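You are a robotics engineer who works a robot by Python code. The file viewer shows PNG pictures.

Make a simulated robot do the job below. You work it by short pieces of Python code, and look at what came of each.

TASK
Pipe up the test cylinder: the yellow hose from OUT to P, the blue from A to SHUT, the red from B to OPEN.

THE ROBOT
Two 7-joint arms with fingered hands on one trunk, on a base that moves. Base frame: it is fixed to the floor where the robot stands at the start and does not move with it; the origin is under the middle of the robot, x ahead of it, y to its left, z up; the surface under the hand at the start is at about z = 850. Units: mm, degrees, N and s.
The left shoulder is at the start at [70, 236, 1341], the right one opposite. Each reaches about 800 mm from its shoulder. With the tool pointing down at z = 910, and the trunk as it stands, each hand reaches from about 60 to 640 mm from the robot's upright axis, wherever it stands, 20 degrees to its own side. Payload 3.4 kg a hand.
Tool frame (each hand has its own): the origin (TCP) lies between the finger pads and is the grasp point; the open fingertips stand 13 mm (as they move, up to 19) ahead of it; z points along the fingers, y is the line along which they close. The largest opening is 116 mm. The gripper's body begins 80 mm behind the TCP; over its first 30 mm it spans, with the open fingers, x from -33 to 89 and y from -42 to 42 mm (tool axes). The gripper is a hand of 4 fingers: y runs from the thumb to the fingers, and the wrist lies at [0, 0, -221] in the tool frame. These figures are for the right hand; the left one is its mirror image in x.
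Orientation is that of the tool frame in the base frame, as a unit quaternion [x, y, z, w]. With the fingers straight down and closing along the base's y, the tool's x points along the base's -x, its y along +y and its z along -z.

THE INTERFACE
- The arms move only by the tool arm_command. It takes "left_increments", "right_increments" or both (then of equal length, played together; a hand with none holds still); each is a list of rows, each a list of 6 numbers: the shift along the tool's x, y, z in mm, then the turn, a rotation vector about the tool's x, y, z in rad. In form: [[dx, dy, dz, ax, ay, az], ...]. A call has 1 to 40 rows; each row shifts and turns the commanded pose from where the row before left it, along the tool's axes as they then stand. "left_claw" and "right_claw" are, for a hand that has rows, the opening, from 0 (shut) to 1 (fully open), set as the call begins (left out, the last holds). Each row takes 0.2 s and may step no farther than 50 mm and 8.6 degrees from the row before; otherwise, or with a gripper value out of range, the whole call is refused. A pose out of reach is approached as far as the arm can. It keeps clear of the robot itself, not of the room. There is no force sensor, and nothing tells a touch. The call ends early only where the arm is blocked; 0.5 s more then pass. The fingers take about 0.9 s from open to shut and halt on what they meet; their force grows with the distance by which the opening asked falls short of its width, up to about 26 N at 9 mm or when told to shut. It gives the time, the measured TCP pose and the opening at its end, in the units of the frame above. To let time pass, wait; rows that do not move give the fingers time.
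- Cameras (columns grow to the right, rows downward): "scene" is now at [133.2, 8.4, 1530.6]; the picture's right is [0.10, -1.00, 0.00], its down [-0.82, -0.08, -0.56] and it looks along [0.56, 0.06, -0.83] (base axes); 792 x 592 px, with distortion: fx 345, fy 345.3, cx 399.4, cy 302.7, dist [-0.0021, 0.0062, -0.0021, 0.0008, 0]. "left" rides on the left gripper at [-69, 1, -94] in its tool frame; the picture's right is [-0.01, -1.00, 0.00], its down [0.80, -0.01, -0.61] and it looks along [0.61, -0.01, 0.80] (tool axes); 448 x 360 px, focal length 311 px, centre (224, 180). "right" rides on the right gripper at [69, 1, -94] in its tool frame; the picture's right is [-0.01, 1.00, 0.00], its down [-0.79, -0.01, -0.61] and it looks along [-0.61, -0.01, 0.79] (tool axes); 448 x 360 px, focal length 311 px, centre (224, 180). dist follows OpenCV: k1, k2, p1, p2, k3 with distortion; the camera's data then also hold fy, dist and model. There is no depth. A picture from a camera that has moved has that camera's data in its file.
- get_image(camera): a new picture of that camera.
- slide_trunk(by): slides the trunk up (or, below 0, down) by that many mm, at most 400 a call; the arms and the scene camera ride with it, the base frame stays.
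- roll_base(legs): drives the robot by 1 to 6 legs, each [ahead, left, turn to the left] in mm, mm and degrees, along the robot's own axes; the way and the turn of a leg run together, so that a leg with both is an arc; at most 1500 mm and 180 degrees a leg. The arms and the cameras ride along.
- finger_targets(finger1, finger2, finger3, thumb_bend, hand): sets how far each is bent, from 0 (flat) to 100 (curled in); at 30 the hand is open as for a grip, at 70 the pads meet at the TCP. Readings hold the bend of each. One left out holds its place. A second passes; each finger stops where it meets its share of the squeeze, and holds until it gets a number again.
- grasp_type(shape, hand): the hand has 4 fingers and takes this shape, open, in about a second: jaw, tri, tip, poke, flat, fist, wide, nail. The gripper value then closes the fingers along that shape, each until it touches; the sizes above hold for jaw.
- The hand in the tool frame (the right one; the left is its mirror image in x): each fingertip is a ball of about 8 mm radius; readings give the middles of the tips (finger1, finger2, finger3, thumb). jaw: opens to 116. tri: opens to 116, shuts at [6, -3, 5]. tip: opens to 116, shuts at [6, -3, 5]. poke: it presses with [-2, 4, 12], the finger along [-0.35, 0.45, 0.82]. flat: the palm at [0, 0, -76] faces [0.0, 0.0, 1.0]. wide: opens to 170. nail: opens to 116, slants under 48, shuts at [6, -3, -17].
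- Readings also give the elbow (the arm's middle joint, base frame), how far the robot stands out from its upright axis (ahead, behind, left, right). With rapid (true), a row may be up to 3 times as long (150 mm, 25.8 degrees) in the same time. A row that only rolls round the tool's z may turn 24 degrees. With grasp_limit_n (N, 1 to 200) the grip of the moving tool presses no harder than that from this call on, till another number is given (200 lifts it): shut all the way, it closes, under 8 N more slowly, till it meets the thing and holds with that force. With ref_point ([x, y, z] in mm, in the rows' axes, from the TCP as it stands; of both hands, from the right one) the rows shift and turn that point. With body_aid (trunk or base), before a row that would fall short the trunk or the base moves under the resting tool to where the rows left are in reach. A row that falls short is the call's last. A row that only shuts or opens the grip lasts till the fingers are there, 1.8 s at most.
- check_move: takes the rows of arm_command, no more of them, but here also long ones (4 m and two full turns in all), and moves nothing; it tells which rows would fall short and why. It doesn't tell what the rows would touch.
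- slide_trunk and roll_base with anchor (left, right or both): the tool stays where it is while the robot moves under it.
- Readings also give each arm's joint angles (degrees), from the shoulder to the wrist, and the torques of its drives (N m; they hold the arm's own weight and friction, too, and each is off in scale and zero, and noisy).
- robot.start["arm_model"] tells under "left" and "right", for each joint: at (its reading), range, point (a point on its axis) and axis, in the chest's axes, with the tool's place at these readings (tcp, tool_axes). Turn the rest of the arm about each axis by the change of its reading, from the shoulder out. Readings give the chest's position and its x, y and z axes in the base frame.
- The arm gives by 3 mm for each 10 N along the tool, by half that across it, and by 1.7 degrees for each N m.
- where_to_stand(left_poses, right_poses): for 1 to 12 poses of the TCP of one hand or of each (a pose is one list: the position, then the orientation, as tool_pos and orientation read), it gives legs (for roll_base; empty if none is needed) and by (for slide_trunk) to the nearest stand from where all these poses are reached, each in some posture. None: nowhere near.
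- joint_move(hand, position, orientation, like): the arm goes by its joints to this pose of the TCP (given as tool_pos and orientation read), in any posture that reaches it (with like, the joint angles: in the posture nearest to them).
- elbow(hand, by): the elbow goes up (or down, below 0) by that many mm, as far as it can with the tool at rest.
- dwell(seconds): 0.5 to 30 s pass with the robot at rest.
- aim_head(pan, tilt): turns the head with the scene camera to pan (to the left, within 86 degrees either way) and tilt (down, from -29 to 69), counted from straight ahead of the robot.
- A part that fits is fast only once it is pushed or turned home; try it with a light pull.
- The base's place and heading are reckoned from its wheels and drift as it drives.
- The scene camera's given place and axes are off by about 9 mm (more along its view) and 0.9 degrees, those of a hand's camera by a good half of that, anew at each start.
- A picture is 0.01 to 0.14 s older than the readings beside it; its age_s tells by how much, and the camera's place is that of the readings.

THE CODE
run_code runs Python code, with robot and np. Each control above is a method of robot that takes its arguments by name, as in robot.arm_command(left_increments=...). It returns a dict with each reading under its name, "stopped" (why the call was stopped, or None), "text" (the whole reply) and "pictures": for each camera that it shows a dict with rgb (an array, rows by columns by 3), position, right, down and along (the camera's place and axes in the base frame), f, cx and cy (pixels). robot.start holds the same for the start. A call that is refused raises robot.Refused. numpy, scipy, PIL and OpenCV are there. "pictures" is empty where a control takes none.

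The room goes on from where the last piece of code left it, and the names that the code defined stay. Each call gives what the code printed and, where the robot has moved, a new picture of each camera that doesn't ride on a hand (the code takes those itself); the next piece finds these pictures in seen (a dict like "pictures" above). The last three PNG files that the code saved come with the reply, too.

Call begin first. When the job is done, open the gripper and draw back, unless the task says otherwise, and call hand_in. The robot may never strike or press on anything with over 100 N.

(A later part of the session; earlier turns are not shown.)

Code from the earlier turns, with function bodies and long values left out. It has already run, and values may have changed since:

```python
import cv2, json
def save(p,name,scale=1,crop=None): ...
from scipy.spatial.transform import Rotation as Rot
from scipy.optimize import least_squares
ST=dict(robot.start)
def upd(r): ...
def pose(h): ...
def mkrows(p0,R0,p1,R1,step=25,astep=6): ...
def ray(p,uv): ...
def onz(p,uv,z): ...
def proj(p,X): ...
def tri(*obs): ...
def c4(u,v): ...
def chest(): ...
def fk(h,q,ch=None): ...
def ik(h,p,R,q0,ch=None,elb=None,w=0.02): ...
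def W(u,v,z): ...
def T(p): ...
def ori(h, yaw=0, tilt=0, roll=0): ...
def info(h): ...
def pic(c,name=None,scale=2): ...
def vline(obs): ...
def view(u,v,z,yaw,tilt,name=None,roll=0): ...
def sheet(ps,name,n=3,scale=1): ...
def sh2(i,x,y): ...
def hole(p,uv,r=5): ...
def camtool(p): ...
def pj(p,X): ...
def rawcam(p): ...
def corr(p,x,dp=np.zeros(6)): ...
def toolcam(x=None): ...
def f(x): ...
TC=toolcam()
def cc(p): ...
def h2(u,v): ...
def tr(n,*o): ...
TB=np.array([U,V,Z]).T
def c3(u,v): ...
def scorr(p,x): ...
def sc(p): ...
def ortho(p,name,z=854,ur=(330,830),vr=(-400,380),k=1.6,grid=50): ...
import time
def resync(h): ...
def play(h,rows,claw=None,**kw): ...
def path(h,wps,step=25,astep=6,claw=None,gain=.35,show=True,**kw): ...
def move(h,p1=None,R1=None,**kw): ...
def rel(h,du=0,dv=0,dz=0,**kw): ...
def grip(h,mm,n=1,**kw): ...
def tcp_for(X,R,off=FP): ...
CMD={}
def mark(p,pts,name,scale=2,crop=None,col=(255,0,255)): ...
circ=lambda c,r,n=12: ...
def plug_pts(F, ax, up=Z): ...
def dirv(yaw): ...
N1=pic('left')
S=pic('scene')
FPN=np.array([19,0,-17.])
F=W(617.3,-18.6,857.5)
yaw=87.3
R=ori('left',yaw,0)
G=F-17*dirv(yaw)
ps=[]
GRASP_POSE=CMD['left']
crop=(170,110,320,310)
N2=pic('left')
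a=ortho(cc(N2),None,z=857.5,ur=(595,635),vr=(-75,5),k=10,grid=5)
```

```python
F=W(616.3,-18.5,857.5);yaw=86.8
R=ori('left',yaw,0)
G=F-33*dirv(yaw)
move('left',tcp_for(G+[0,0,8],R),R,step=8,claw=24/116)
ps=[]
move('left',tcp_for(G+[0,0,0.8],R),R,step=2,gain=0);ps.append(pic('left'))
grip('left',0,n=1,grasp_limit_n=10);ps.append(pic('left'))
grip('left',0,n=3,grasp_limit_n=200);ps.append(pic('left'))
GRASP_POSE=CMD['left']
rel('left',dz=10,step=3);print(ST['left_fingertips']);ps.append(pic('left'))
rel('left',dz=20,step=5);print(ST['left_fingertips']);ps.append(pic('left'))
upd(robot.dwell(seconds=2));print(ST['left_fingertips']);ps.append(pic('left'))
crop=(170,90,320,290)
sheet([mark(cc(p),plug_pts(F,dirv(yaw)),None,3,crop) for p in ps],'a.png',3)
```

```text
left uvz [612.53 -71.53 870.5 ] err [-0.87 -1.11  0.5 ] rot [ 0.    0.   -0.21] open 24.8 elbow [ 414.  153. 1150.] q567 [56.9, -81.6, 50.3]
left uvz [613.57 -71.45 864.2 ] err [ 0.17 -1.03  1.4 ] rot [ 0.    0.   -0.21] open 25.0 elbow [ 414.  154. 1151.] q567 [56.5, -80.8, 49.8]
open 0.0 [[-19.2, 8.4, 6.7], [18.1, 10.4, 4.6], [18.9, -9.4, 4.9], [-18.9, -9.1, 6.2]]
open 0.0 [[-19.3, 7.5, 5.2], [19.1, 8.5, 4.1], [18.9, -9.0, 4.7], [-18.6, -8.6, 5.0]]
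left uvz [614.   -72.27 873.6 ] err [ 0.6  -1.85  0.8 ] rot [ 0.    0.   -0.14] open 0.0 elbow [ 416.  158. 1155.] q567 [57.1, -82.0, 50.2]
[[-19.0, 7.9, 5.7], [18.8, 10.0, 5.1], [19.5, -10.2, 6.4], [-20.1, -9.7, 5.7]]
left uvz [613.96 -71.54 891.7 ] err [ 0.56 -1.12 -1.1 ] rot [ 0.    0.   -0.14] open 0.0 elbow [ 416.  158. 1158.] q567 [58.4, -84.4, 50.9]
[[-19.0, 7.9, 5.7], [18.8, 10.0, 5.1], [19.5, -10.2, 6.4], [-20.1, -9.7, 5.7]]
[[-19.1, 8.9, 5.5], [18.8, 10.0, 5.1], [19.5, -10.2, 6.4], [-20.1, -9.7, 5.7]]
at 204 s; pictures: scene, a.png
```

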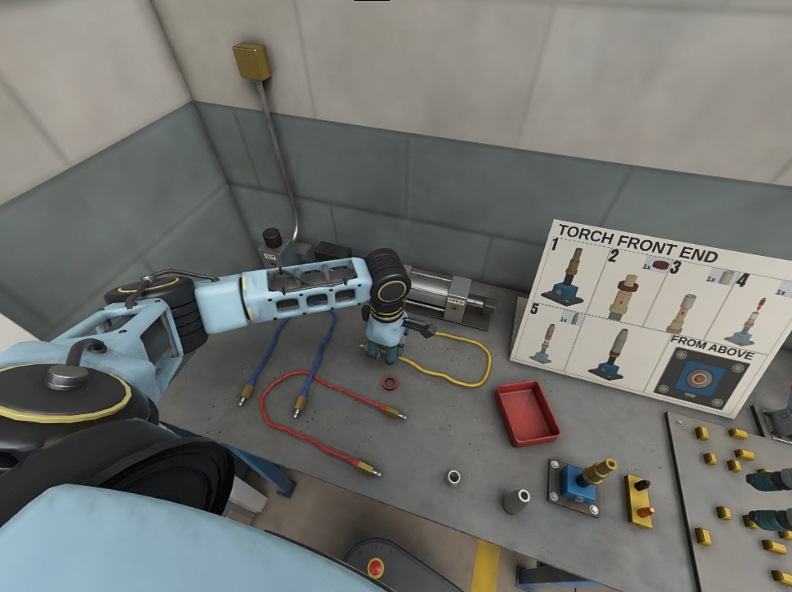

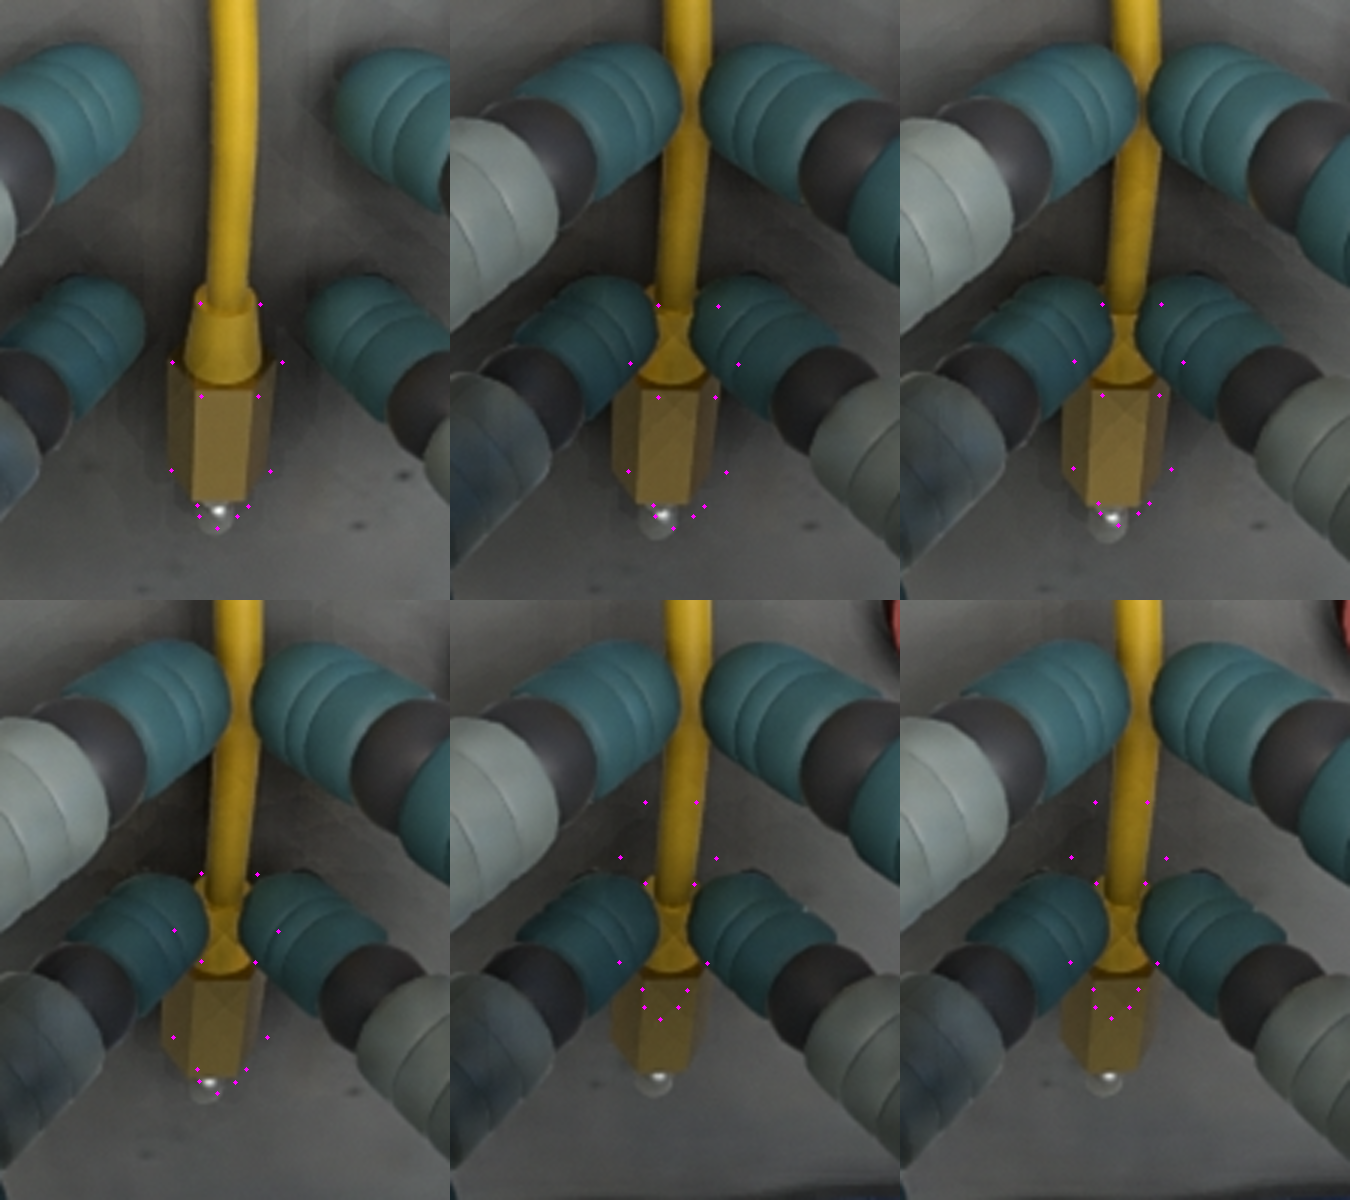

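```python
from scipy.optimize import minimize
from scipy.ndimage import map_coordinates,gaussian_filter
HX=[8.66*np.array([0,np.cos(a),np.sin(a)]) for a in np.radians(np.arange(0,360,60))]
EX=np.array([1.,0,0])
def plug_edges(Fp,Rp,cam):
    # plug frame: x nose, z up; origin at brass front face
    o=Rp.T@(cam['position']-Fp);E=[]
    vis=[((HX[i]+HX[(i+1)%6])/15)@(o-(HX[i]+HX[(i+1)%6])/2)>0 for i in range(6)]
    for i in range(6):
        a,b=HX[i],HX[(i+1)%6]
        if vis[i] or vis[i-1]: E.append((a-1*EX,a-25*EX,12,1. if vis[i]!=vis[i-1] else .8))
        if vis[i]:
            E.append((a*.85+b*.15,a*.15+b*.85,6,1.5));E.append((a*.85+b*.15-26*EX,a*.15+b*.85-26*EX,5,.5))
    P=[];Tn=[];w=[]
    for a,b,n,ww in E:
        for t in np.linspace(0,1,n):P.append(a+(b-a)*t);Tn.append(b-a);w.append(ww)
    c=12.5*EX;d=(c-o)/np.linalg.norm(c-o);e1=EX-d*(EX@d);e1/=np.linalg.norm(e1);e2=np.cross(d,e1)
    for a in np.radians(np.linspace(-80,80,11)):
        P.append(c+3.5*(np.cos(a)*e1+np.sin(a)*e2));Tn.append(-np.sin(a)*e1+np.cos(a)*e2);w.append(1.)
    P=np.array(P)@Rp.T+Fp;Tn=np.array(Tn)@Rp.T
    return P,Tn/np.linalg.norm(Tn,axis=1,keepdims=True),np.array(w)
def pjs(c,X):
    d=X-c['position'];z=d@c['along'];return np.stack([c['cx']+c['f']*(d@c['right'])/z,c['cy']+c['f']*(d@c['down'])/z],-1)
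def grads(rgb,sig):
    lab=cv2.cvtColor(rgb.astype(np.float32)/255,cv2.COLOR_RGB2LAB)
    teal=(gaussian_filter(lab[...,1],.8)<-5.0)&(lab[...,2]<6)
    ok=1-np.clip(2*gaussian_filter(cv2.dilate(teal.astype(np.uint8),np.ones((3,3))).astype(float),1),0,1)
    ch=[np.minimum(lab[...,0],75),lab[...,2]*.8]
    return [(gaussian_filter(c,sig,order=(0,1)),gaussian_filter(c,sig,order=(1,0))) for c in ch],ok
def edge_score(Fp,Rp,cam,G,ok):
    P,Tn,w=plug_edges(Fp,Rp,cam);uv=pjs(cam,P);t=pjs(cam,P+Tn*.1)-uv;t/=np.linalg.norm(t,axis=1,keepdims=True)
    co=[uv[:,1],uv[:,0]];s=0
    for gx,gy in G: s=s+(map_coordinates(gx,co,order=1)*t[:,1]-map_coordinates(gy,co,order=1)*t[:,0])**2
    m=map_coordinates(ok,co,order=1)
    return (w*(m*np.log1p(np.sqrt(s)/.7)+(1-m)*.8)).sum()
RT=np.diag([1.,-1,-1])  # plug frame in left tool frame when aligned
def hand_plug(x):
    Rp=RT@Rot.from_euler('ZYX',x[3:6],degrees=True).as_matrix()
    return x[:3]+26*Rp[:,0],Rp      # x[:3]: centre of brass rear face (tool frame); yaw(left+), pitch(down+), roll
def multi(fun,x0,sd,n=6,seed=0):
    rng=np.random.default_rng(seed);res=[]
    for k in range(n):
        y=np.zeros(len(x0)) if k==0 else rng.normal(size=len(x0))*.7
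        for lv in(0,1):
            r=minimize(lambda y:fun(x0+y*sd,lv),y,method='Nelder-Mead',options=dict(initial_simplex=np.vstack([y,y+np.eye(len(y))*(.6 if lv==0 else .2)]),xatol=.01,fatol=.01,maxfev=500));y=r.x
        res.append((r.fun,x0+y*sd))
    res.sort(key=lambda a:a[0]);return res
def draw_plug(p,cam,Fp,Rp,crop,scale=7,extra=()):
    P,_,_=plug_edges(Fp,Rp,cam)
    im=mark(p,[],None,scale,crop)
    for uv,col in [(a,(255,0,255)) for a in pjs(cam,P)]+[(a,(0,255,255)) for a in extra]:
        cv2.circle(im,tuple(int(round(a)) for a in (uv-crop[:2]+.5)*scale-.5),1,col,-1)
    return im
def fit_hand(p,x0=(26,0,7.5,0,5,0),n=6,pz=(7.5,1.5),show=True):
    GG=[grads(p['rgb'],s) for s in(1.5,.8)]
    def fun(x,lv):
        return -edge_score(*hand_plug(x),TC,*GG[lv])+.5*((x[2]-pz[0])/pz[1])**2
    res=multi(fun,np.array(x0,float),np.array([1.5,1,1,3,4,5]),n)
    if show:
        for f_,x in res[:3]:print(round(f_,1),x,'tip',(lambda F,R:F+16*R[:,0])(*hand_plug(x)))
    return res[0][1]
t=time.time()
x1=fit_hand(ps[0],(26,0,7.5,0,0,0));x2=fit_hand(ps[-1]);print(time.time()-t)
cr=np.array((205,180,285,280))
save(np.hstack([draw_plug(ps[0],TC,*hand_plug(x1),cr,8),draw_plug(ps[-1],TC,*hand_plug(x2),cr,8)]),'a.png')
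```

```text
-176.7 [26.3   0.32  7.21  0.41 -1.05 -0.42] tip [68.3   0.02  6.44]
-176.7 [26.48  0.32  7.38  0.43 -1.14 -0.45] tip [68.47  0.    6.55]
-176.7 [26.43  0.34  7.32  0.45 -1.05 -0.54] tip [68.42  0.01  6.55]
-143.1 [29.02  1.35  8.2   0.08 17.54 -3.95] tip [69.06  1.3  20.85]
-143.1 [28.98  1.35  8.15  0.05 17.56 -4.03] tip [69.02  1.32 20.82]
-143.1 [28.97  1.36  8.12  0.06 17.58 -3.98] tip [69.01  1.31 20.81]
6.493406534194946
Traceback (most recent call last):
  File "code37", line 66, in <module>
    save(np.hstack([draw_plug(ps[0],TC,*hand_plug(x1),cr,8),draw_plug(ps[-1],TC,*hand_plug(x2),cr,8)]),'a.png')
                    ~~~~~~~~~^^^^^^^^^^^^^^^^^^^^^^^^^^^^^^
  File "code37", line 51, in draw_plug
    im=mark(p,[],None,scale,crop)
  File "code20", line 36, in mark
    im=p['rgb'];x0,y0=(crop[0],crop[1]) if crop else (0,0)
                                           ^^^^
ValueError: The truth value of an array with more than one element is ambiguous. Use a.any() or a.all()
at 204 s; pictures: none, as the robot has not moved
```

```python
def draw_plug(p,cam,Fp,Rp,crop,scale=7,extra=()):
    P,_,_=plug_edges(Fp,Rp,cam);crop=tuple(int(c) for c in crop)
    im=mark(p,[],None,scale,crop)
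    for uv,col in [(a,(255,0,255)) for a in pjs(cam,P)]+[(a,(0,255,255)) for a in extra]:
        cv2.circle(im,tuple(int(round(a)) for a in (uv-np.array(crop[:2])+.5)*scale-.5),1,col,-1)
    return im
save(np.hstack([draw_plug(ps[0],TC,*hand_plug(x1),cr,8),draw_plug(ps[-1],TC,*hand_plug(x2),cr,8)]),'a.png')
S=pic('scene');save(S,'b.png',10,(340,310,440,390))
```

```text
at 204 s; pictures: a.png, b.png
```

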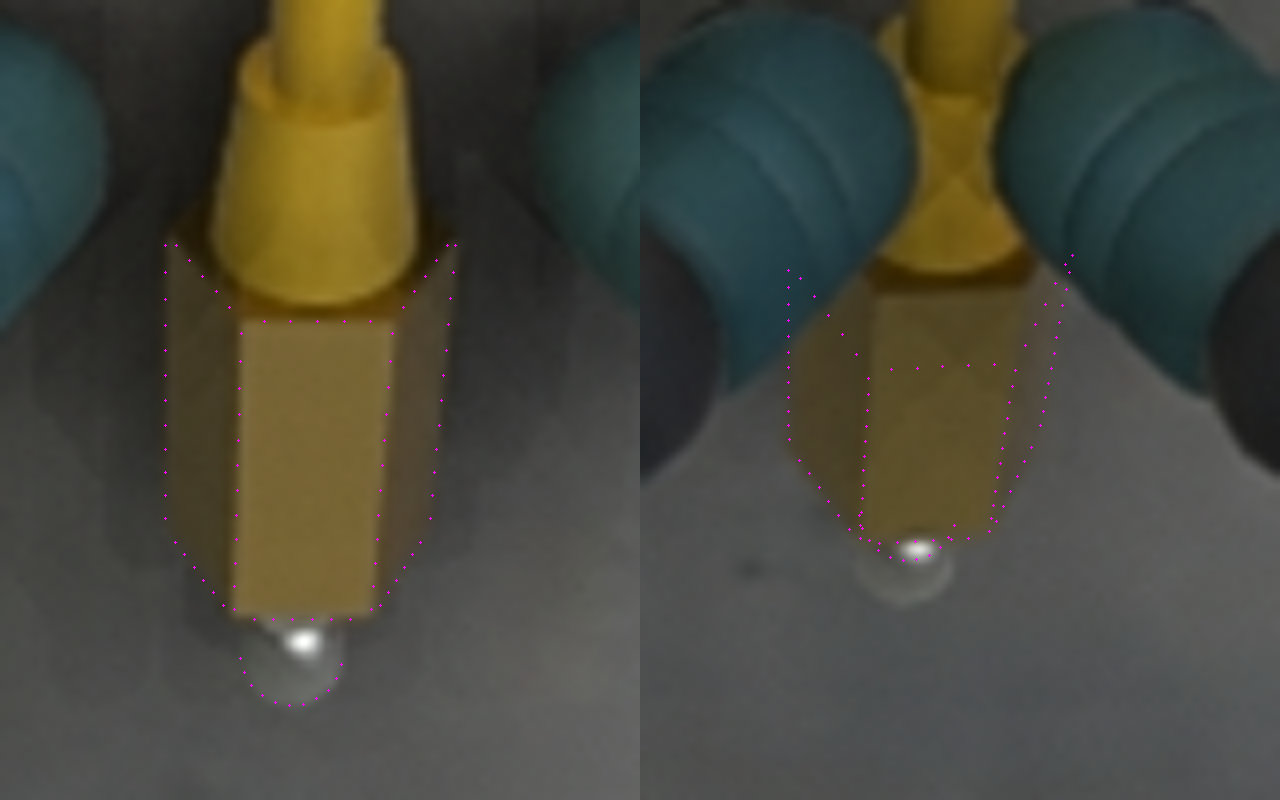

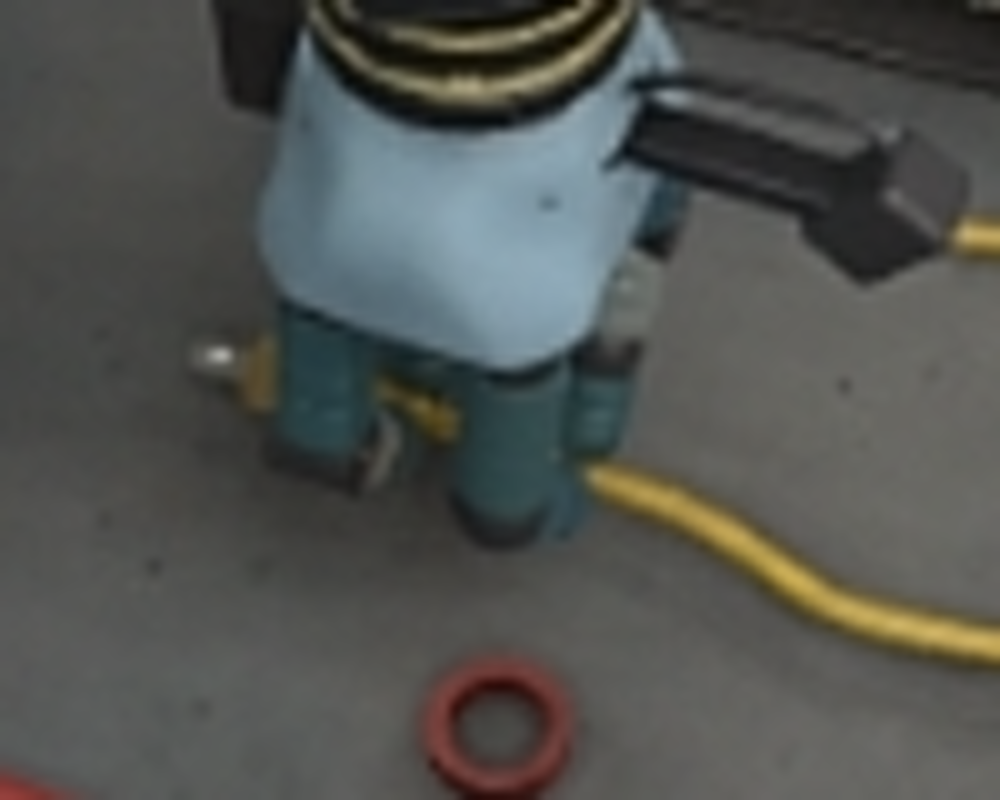

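```python
KP={'RL':HX[1]-26*EX,'RR':HX[2]-26*EX,'FL':HX[1],'FR':HX[2],'N':12.5*EX}
def zc(u,v,cr,s,ox=0,oy=0): return np.array([cr[0]+(u-ox+.5)/s-.5,cr[1]+(v-oy+.5)/s-.5])
def fit_kp(kp,pz=(7.5,1.5)):
    def f(x):
        Fp,Rp=hand_plug(x)
        return np.concatenate([(pj(TC,Fp+Rp@KP[k])-uv)/.4 for k,uv in kp.items()]+[[(x[2]-pz[0])/pz[1],x[5]/8]])
    s=least_squares(f,[26,0,7.5,0,5,0]);print('kp',s.x,'res',s.fun.std());return s.x
def grads(rgb,sig):
    lab=cv2.cvtColor(rgb.astype(np.float32)/255,cv2.COLOR_RGB2LAB)
    teal=(gaussian_filter(lab[...,1],.8)<-5.0)&(lab[...,2]<6)
    ok=1-np.clip(2*gaussian_filter(cv2.dilate(teal.astype(np.uint8),np.ones((3,3))).astype(float),1),0,1)
    L=lab[...,0];L=np.where(lab[...,2]<10,np.minimum(L,cv2.morphologyEx(L,cv2.MORPH_OPEN,cv2.getStructuringElement(cv2.MORPH_ELLIPSE,(7,7)))+4),L)
    ch=[np.minimum(L,75),lab[...,2]*.8]
    return [(gaussian_filter(c,sig,order=(0,1)),gaussian_filter(c,sig,order=(1,0))) for c in ch],ok
def fit_hand(p,x0=(26,0,7.5,0,5,0),n=4,pz=(7.5,1.5),show=True,sd=(.8,.6,.6,1.5,2,3)):
    GG=[grads(p['rgb'],s) for s in(1.1,.8)]
    def fun(x,lv):
        return -edge_score(*hand_plug(x),TC,*GG[lv])+.5*((x[2]-pz[0])/pz[1])**2
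    res=multi(fun,np.array(x0,float),np.array(sd),n)
    if show:
        for f_,x in res[:2]:print(round(f_,1),x,'tip',(lambda F,R:F+16*R[:,0])(*hand_plug(x)))
    return res[0][1]
k=dict(RR=(875,292),RL=(1030,289),FR=(862,541),FL=(993,540),N=(905,556))
x2=fit_kp({a:zc(*b,cr,8,640) for a,b in k.items()})
x3=fit_hand(ps[-1],x2)
save(np.hstack([draw_plug(ps[-1],TC,*hand_plug(x2),cr,8),draw_plug(ps[-1],TC,*hand_plug(x3),cr,8)]),'a.png')
```

```text
kp [24.05  0.9   8.44 -1.08  6.97 -3.28] res 0.7607265479629848
-134.7 [22.83  1.11  8.69 -1.29  4.84 -4.41] tip [64.67  2.05 12.24]
-133.3 [24.94  1.1   9.28 -0.98  7.09 -4.51] tip [66.61  1.81 14.46]
at 204 s; pictures: a.png
```

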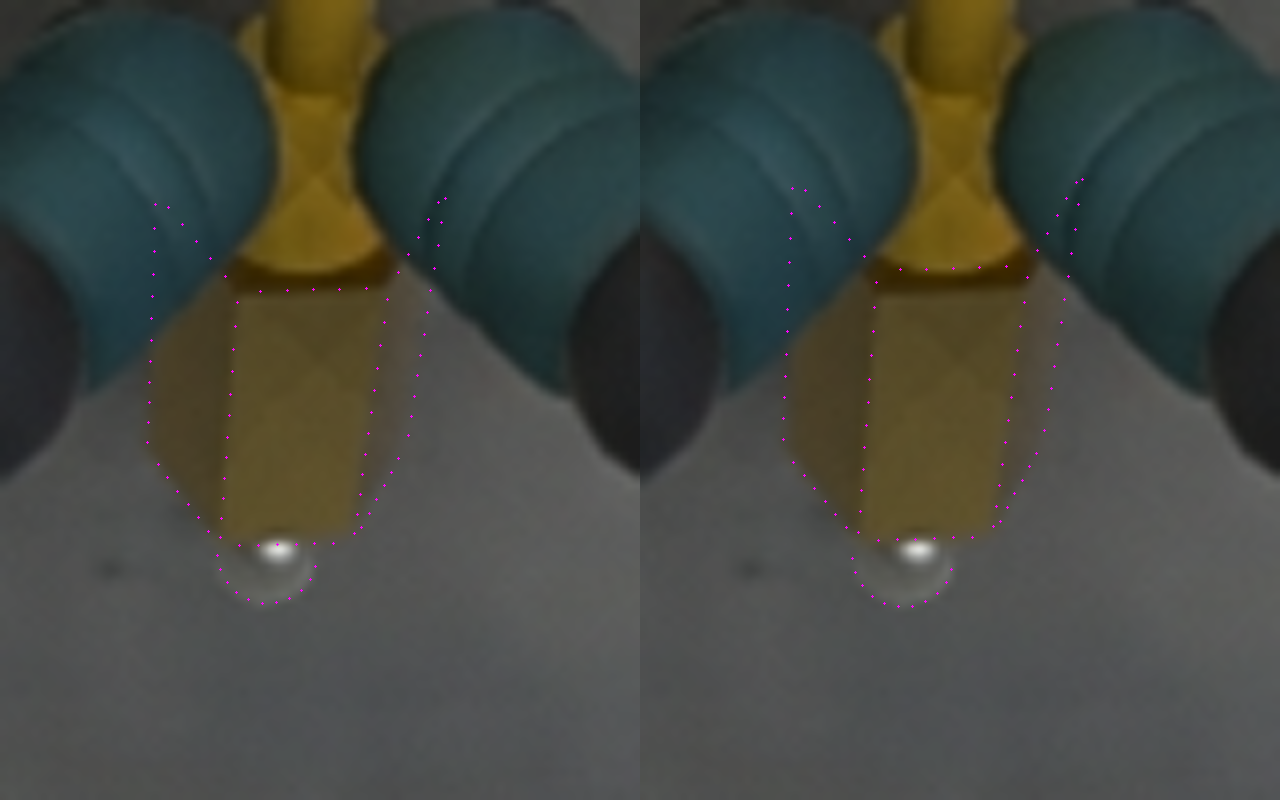

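```python
path('left',[(W(630,-70,1000),ori('left',87,5)),(W(640,-20,1110),ori('left',70,7))],step=12,astep=4)
Sa_=pic('scene');La=pic('left')
path('left',[(W(630,100,1120),ori('left',40,7))],step=12,astep=4)
Sb_=pic('scene');Lb=pic('left');print(ST['left_fingertips'])
save(np.hstack([mark(p,[],None,2.2,(220,200,520,480)) for p in(Sa_,Sb_)]),'a.png');sheet([La,Lb],'b.png',2,1.4)
```

```text
left uvz [ 640.06  -21.62 1108.4 ] err [ 0.06 -1.62 -1.6 ] rot [ 0.23 -0.03  0.19] open 0.0 elbow [ 441.  183. 1257.] q567 [76.6, -109.0, 35.0]
left uvz [ 631.44   99.56 1119.9 ] err [ 1.44 -0.44 -0.1 ] rot [-0.31  0.24  0.24] open 0.0 elbow [ 359.  251. 1292.] q567 [83.3, -97.7, -11.9]
[[-18.5, 8.3, 6.2], [19.2, 4.9, 3.4], [19.0, -3.7, 4.2], [-19.1, -8.9, 4.6]]
at 211 s; pictures: scene, a.png, b.png
```

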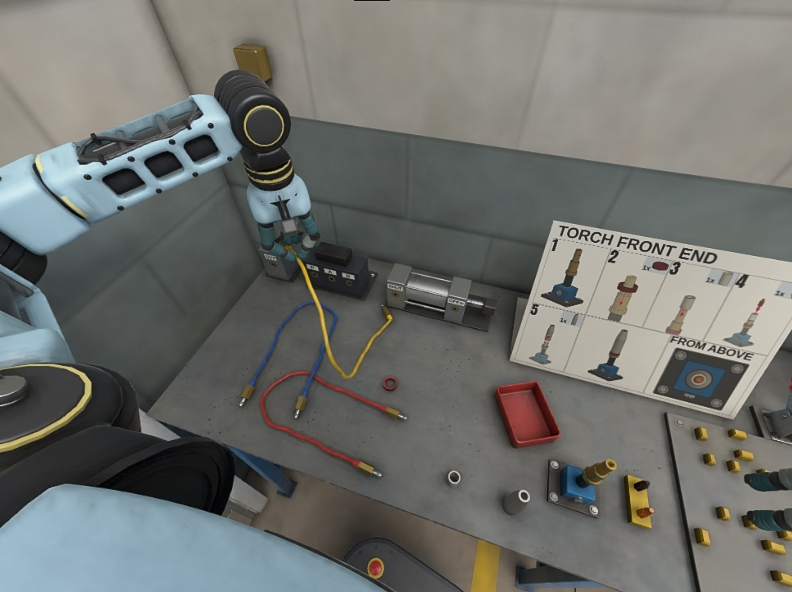

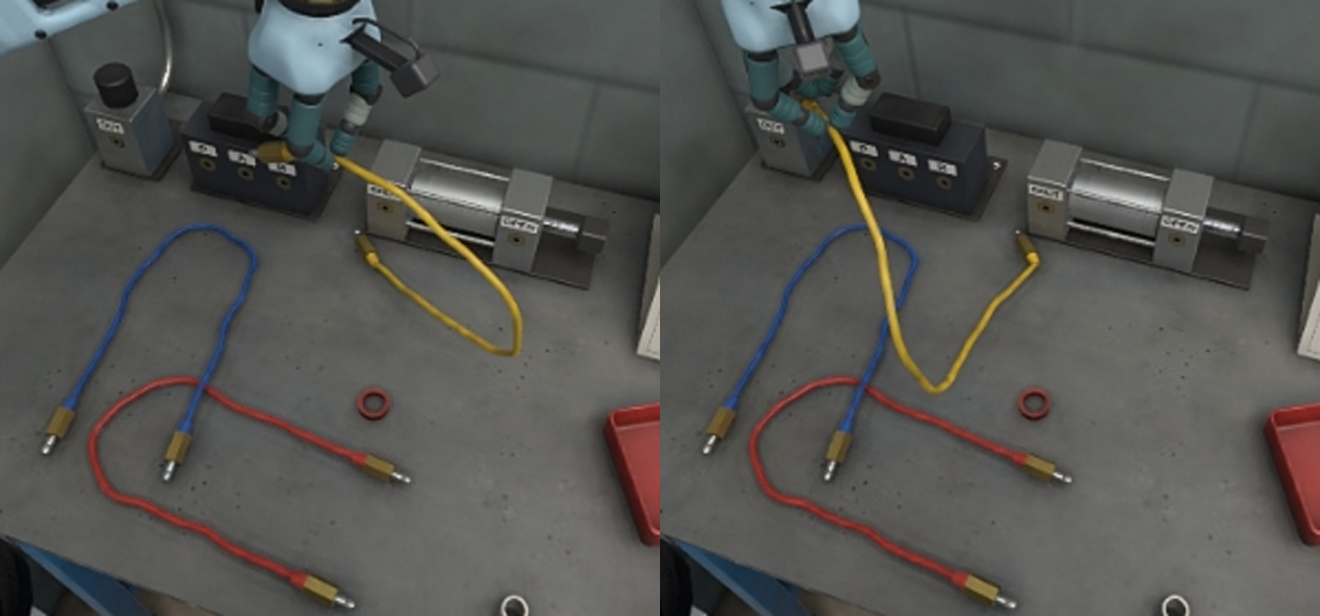

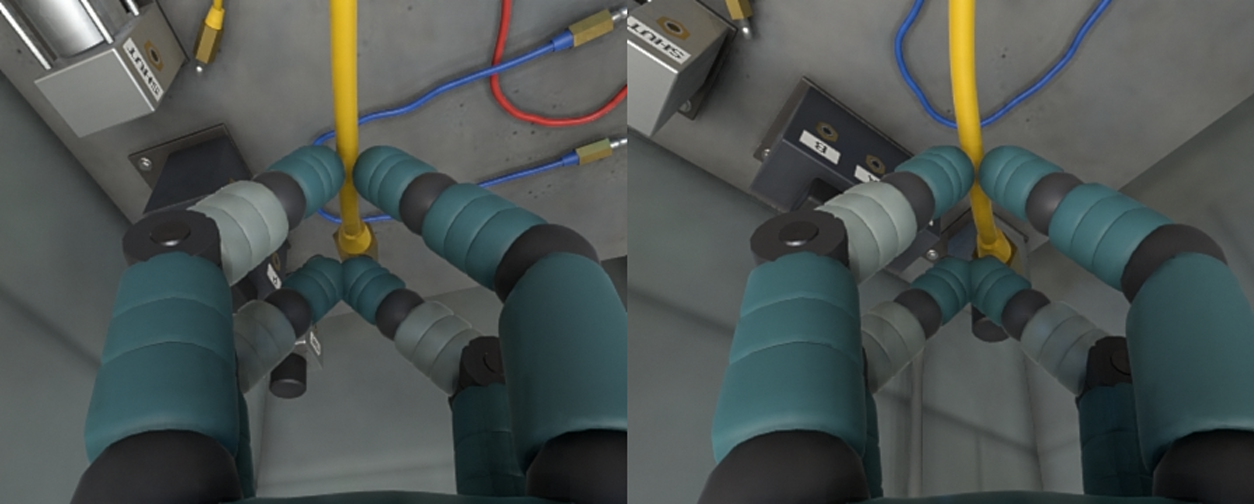

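```python
path('left',[(W(560,220,1120),ori('left',10,7)),(W(570,265,1030),ori('left',0,7))],step=12,astep=4)
Sa_=pic('scene');La=pic('left')
path('left',[(W(615,272,910),ori('left',0,5))],step=12,astep=4)
Sb_=pic('scene');Lb=pic('left');print(ST['left_fingertips'])
save(np.hstack([mark(p,[],None,2.2,(190,200,490,480)) for p in(Sa_,Sb_)]),'a.png');sheet([La,Lb],'b.png',2,1.4)
```

```text
left uvz [ 571.75  265.03 1028.8 ] err [ 1.75  0.03 -1.2 ] rot [-0.31  0.11  0.17] open 0.0 elbow [ 248.  271. 1337.] q567 [95.5, -65.6, -82.9]
left uvz [614.1  271.16 909.7 ] err [-0.9  -0.84 -0.3 ] rot [ 0.12 -0.2   0.07] open 0.0 elbow [ 328.  260. 1281.] q567 [93.4, -54.8, -85.7]
[[-18.5, 8.3, 6.2], [19.2, 4.9, 3.4], [19.0, -3.7, 4.2], [-19.1, -8.9, 4.6]]
at 221 s; pictures: scene, a.png, b.png
```

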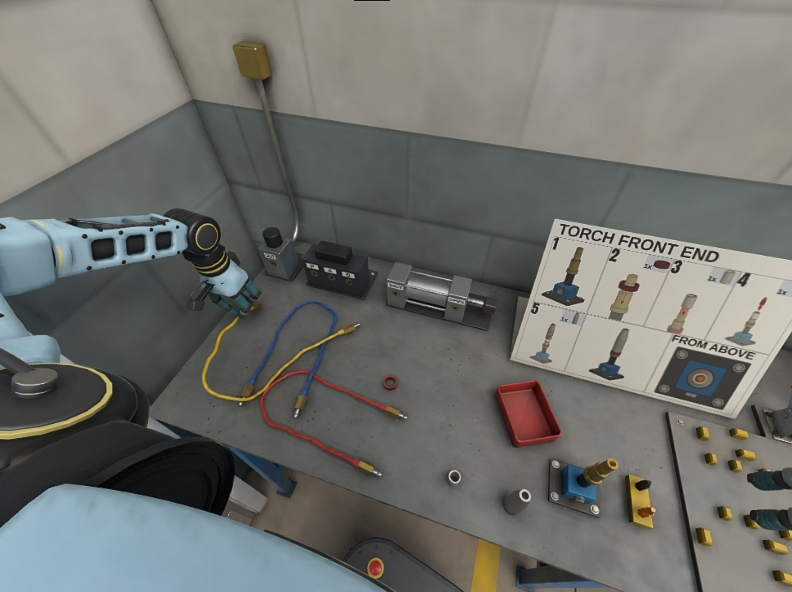

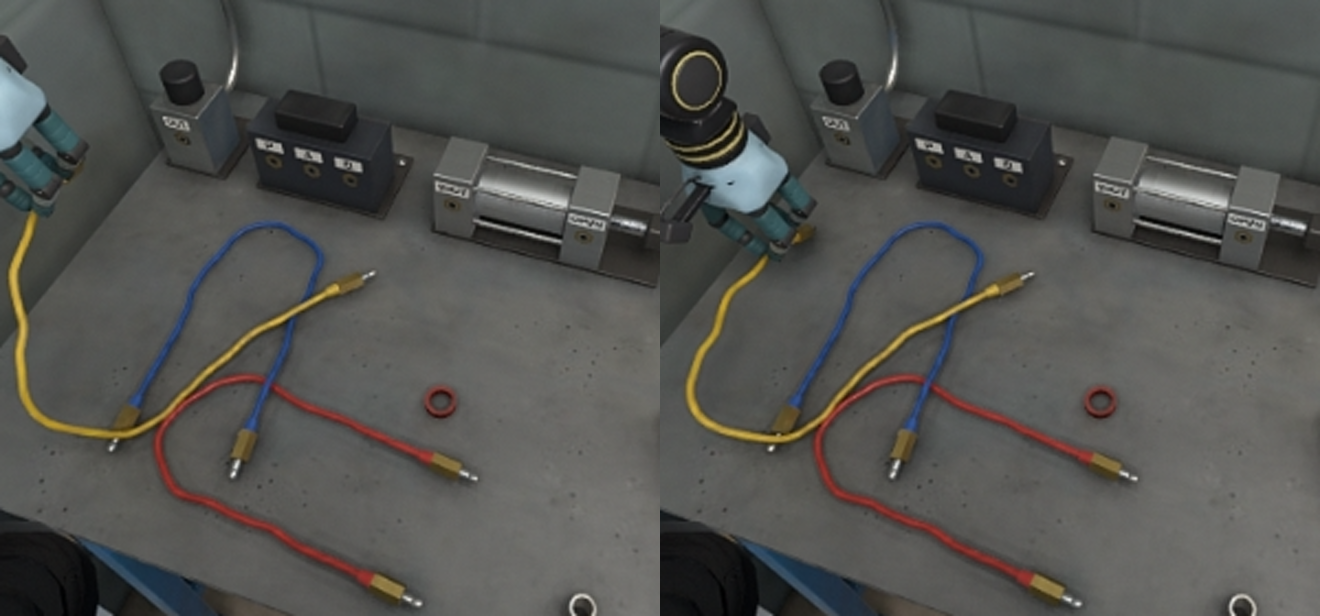

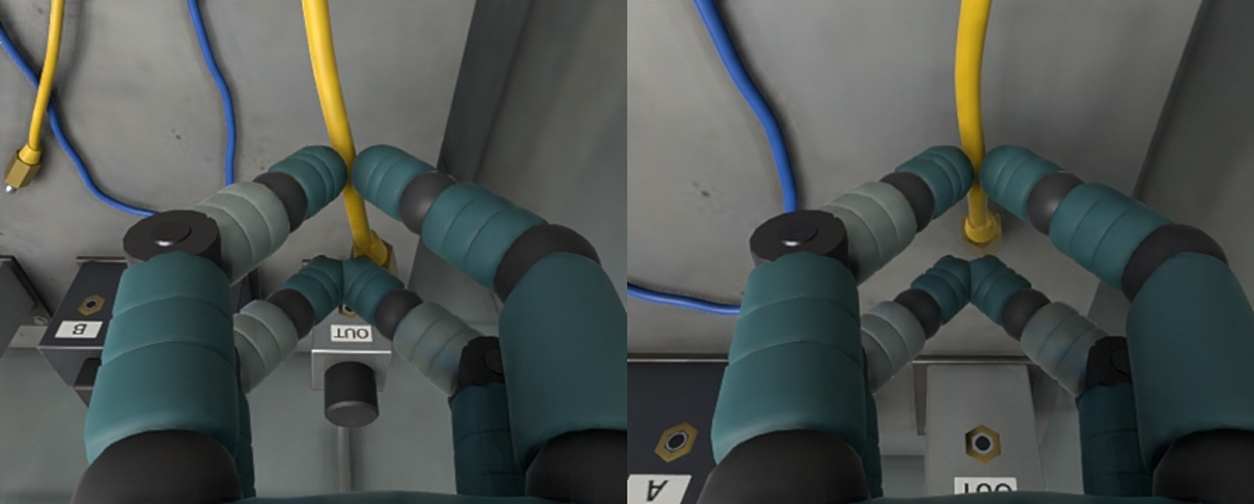

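```python
path('left',[(W(640,276,960),ori('left',0,5)),(W(665,278,930),ori('left',0,3)),(W(660,278,890),ori('left',0,0)),(W(655,278,872),ori('left',0,0))],step=8,astep=4,gain=0)
La=pic('left')
grip('left',30,n=1)
rel('left',dz=22,step=8)
Lb=pic('left');sheet([La,Lb],'b.png',2,1.4)
a=ortho(cc(Lb),None,z=857.5,ur=(620,740),vr=(245,310),k=8,grid=5);save(a,'a.png')
```

```text
left uvz [655.1  277.17 874.7 ] err [ 0.1  -0.83  2.7 ] rot [ 0.19 -0.37 -0.06] open 0.0 elbow [ 387.  222. 1240.] q567 [95.9, -61.1, -95.3]
open 31.8 [[-19.1, 23.6, 4.7], [18.6, 23.8, 4.8], [18.9, -25.0, 5.5], [-18.5, -24.4, 4.0]]
left uvz [653.87 278.57 893.9 ] err [-1.13  0.57 -0.1 ] rot [ 0.1  -0.13  0.05] open 31.0 elbow [ 383.  232. 1249.] q567 [94.7, -63.4, -93.8]
at 228 s; pictures: scene, b.png, a.png
```

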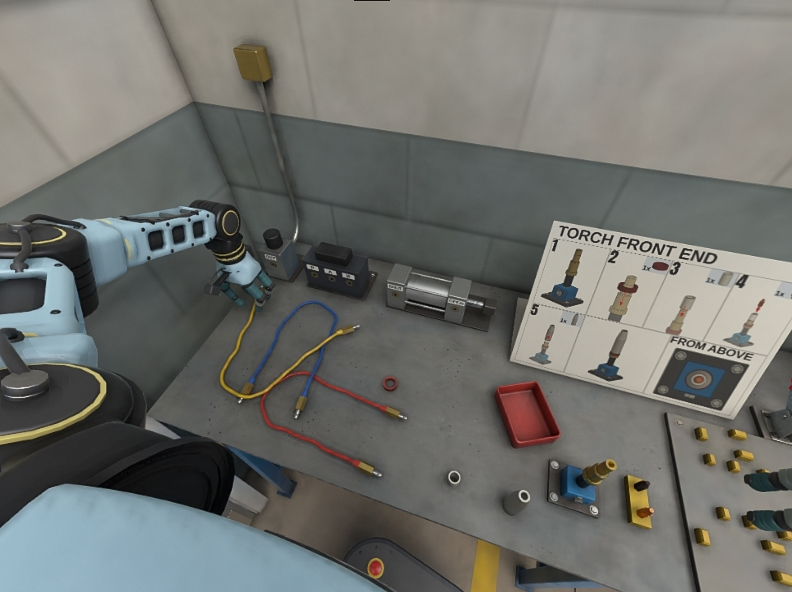

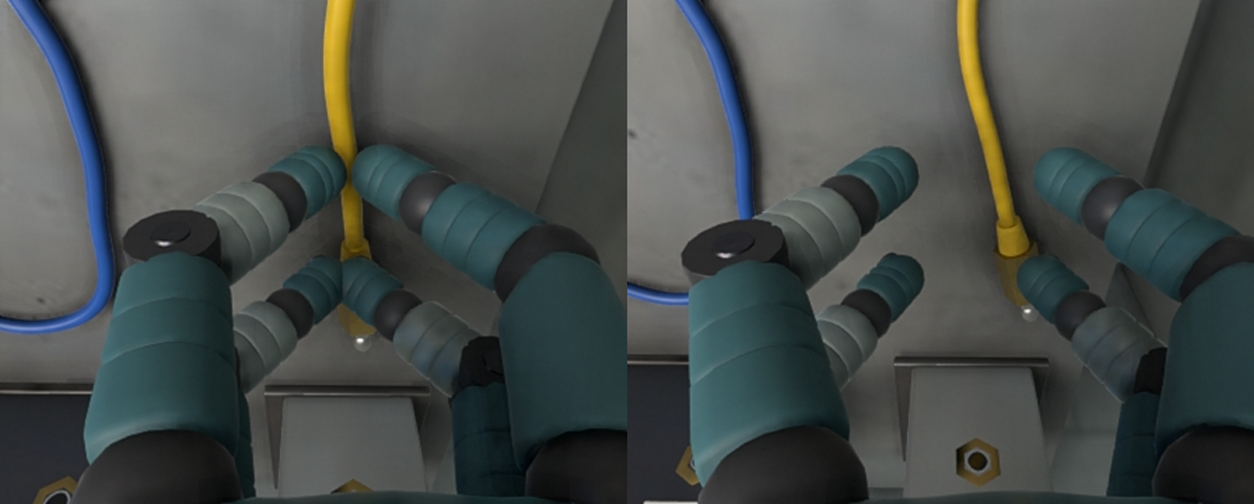

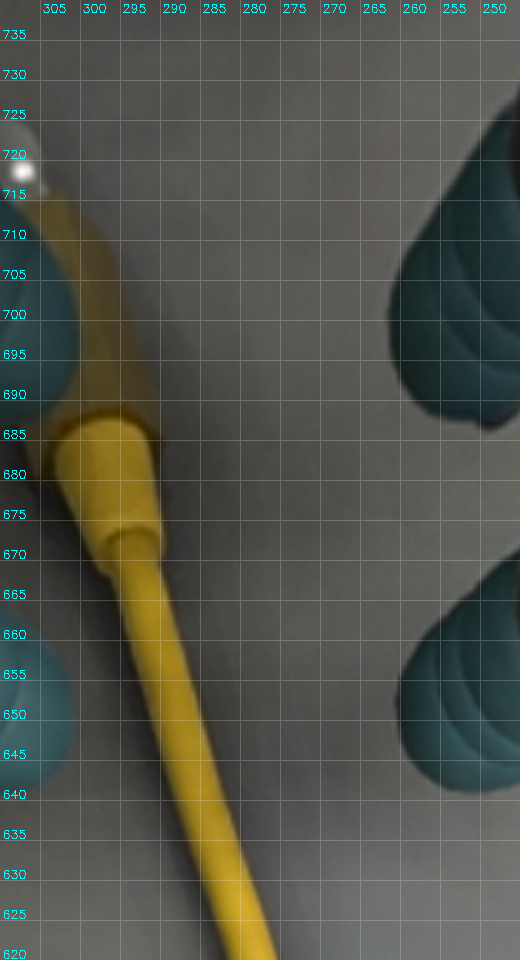

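```python
def tab_plug(x):  # rear face centre u,v, yaw, roll
    Rp=TB@Rot.from_euler('ZYX',[x[2],0,x[3]],degrees=True).as_matrix()
    return W(x[0],x[1],857.5)+26*Rp[:,0],Rp
def fit_tab(p,x0,name='a.png',sd=(1.5,1.5,3,1)):
    c=cc(p);GG=[grads(p['rgb'],s) for s in(1.4,.8)]
    res=multi(lambda x,lv:-edge_score(*tab_plug(x),c,*GG[lv])+.5*(x[3]/3)**2,np.r_[np.array(x0,float),0],np.array(sd),8)
    for f_,x in res[:2]:print(round(f_,1),x)
    x=res[0][1];Fp,Rp=tab_plug(x);m=pj(c,Fp-15*Rp[:,0]).round().astype(int)
    cr=(max(m[0]-60,0),max(m[1]-70,0),m[0]+60,m[1]+50)
    im=draw_plug(p,c,Fp,Rp,cr,6)
    if name: save(im,name)
    return x
def hover(x,back=11,h=28,claw=30):
    R=ori('left',x[2],0);G=W(x[0],x[1],857.5)-back*dirv(x[2])
    move('left',tcp_for(G+[0,0,h],R),R,step=15,claw=claw/116);return pic('left')
p=hover((683,297.5,15));xp=fit_tab(p,(683,297.5,15));save(p,'b.png',2)
```

```text
left uvz [654.64 290.29 890.  ] err [0.62 0.55 0.  ] rot [-0.11 -0.   -0.17] open 31.0 elbow [ 385.  225. 1247.] q567 [96.0, -63.8, -82.4]
-160.5 [682.62 297.15  16.55  -0.01]
-160.5 [682.62 297.15  16.55  -0.01]
at 229 s; pictures: scene, a.png, b.png
```

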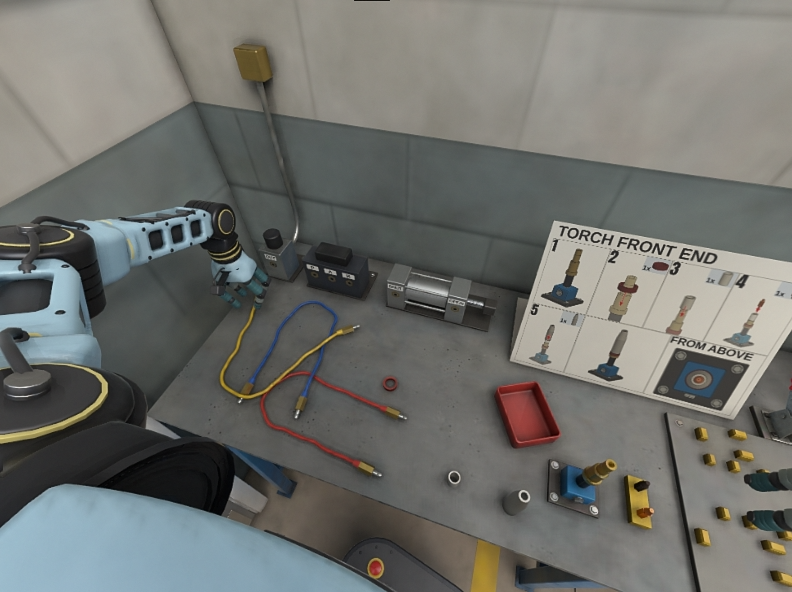

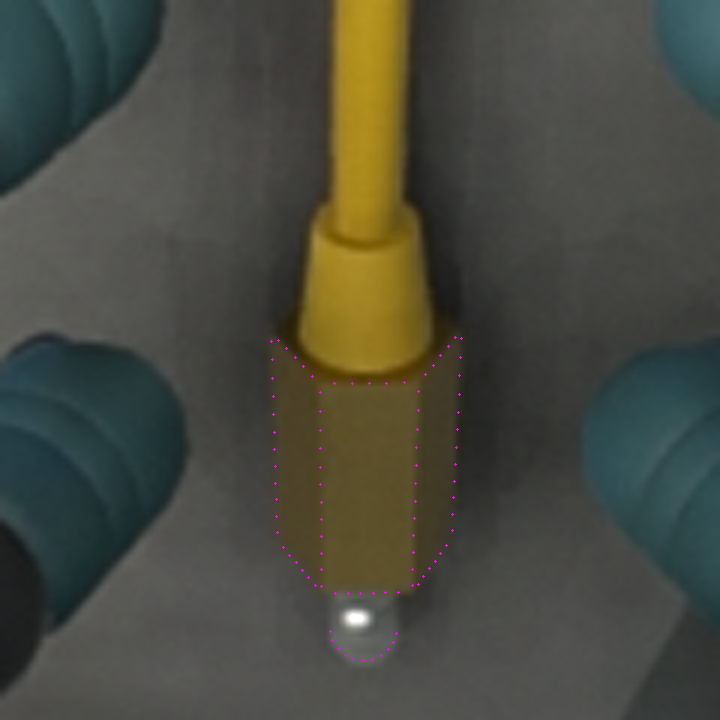

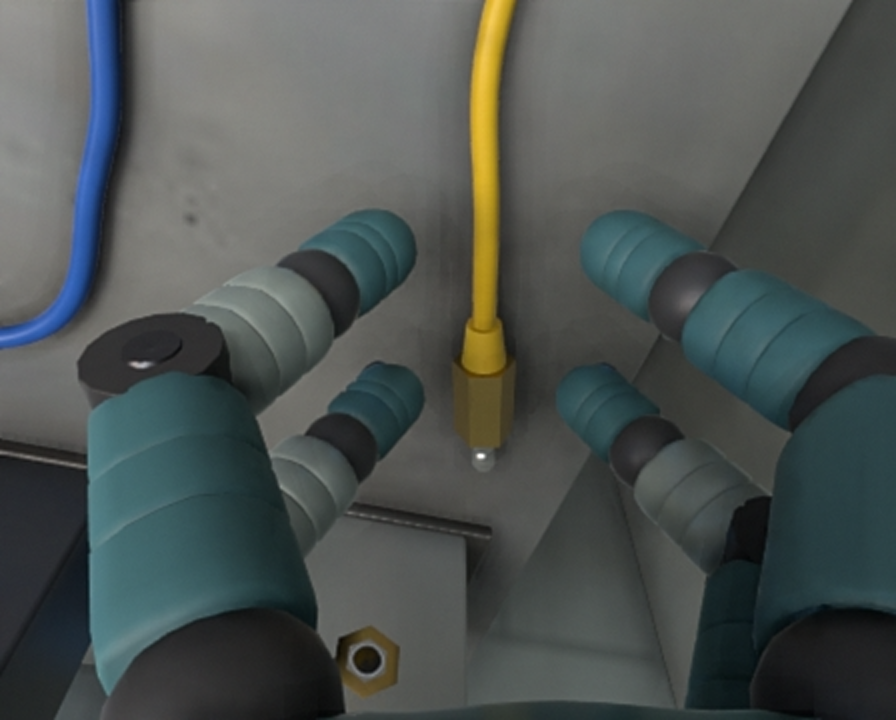

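```python
def tips(): return np.array(ST['left_fingertips']).round(1).tolist()
def take(x,back=11,dz=0.6,force=200,yawoff=0):
    global GRASP_POSE
    R=ori('left',x[2]+yawoff,0);G=W(x[0],x[1],857.5)-back*dirv(x[2])
    move('left',tcp_for(G+[0,0,8],R),R,step=8,claw=24/116,gain=0,show=False)
    move('left',tcp_for(G+[0,0,dz],R),R,step=2,gain=0);ps=[pic('left')]
    grip('left',0,n=1,grasp_limit_n=10)
    grip('left',0,n=3,grasp_limit_n=force);ps.append(pic('left'))
    GRASP_POSE=CMD['left']
    rel('left',dz=10,step=3,show=False);print(tips());ps.append(pic('left'))
    rel('left',dz=25,step=5);print(tips());ps.append(pic('left'))
    return ps
ps=take(xp,11,force=18,yawoff=2)
rel('left',dz=40,step=10);upd(robot.dwell(seconds=4));print(tips());ps.append(pic('left'))
move('left',W(650,283,925),ori('left',0,8),step=8,astep=3);print(tips());ps.append(pic('left'))
crop=(170,90,320,290)
sheet([mark(p,[],None,3,crop) for p in ps],'a.png',3)
```

```text
left uvz [654.18 287.31 864.1 ] err [ 0.12 -0.65  1.5 ] rot [-0.23  0.1  -0.17] open 22.8 elbow [ 391.  219. 1228.] q567 [97.1, -61.0, -80.5]
open 2.0 [[-19.1, 10.2, 4.9], [19.0, 12.0, 4.7], [19.3, -11.9, 5.2], [-18.8, -7.7, 5.1]]
open 0.0 [[-19.2, 9.6, 5.7], [19.1, 9.7, 5.3], [19.0, -9.4, 4.0], [-19.3, -6.9, 6.4]]
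[[-19.2, 11.6, 6.5], [19.1, 9.7, 5.3], [19.0, -9.4, 4.0], [-19.3, -6.9, 6.4]]
left uvz [654.79 287.28 898.2 ] err [ 0.72 -0.69  0.6 ] rot [-0.23  0.1  -0.17] open 0.0 elbow [ 384.  232. 1251.] q567 [95.0, -64.7, -77.7]
[[-19.2, 11.6, 6.5], [19.1, 9.7, 5.3], [19.0, -9.4, 4.0], [-19.3, -6.9, 6.4]]
left uvz [653.71 287.93 938.1 ] err [-0.36 -0.04  0.5 ] rot [-0.23 -0.01 -0.17] open 0.0 elbow [ 367.  244. 1264.] q567 [93.1, -69.6, -75.3]
[[-19.2, 11.6, 6.5], [19.1, 9.7, 5.3], [19.0, -9.4, 4.0], [-19.3, -6.9, 6.4]]
left uvz [648.45 282.75 926.7 ] err [-1.55 -0.25  1.7 ] rot [-0.18  0.17  0.19] open 0.0 elbow [ 343.  254. 1275.] q567 [94.6, -56.3, -90.3]
[[-19.2, 11.6, 6.5], [19.1, 9.7, 5.3], [19.0, -9.4, 4.0], [-19.3, -6.9, 6.4]]
at 243 s; pictures: scene, a.png
```

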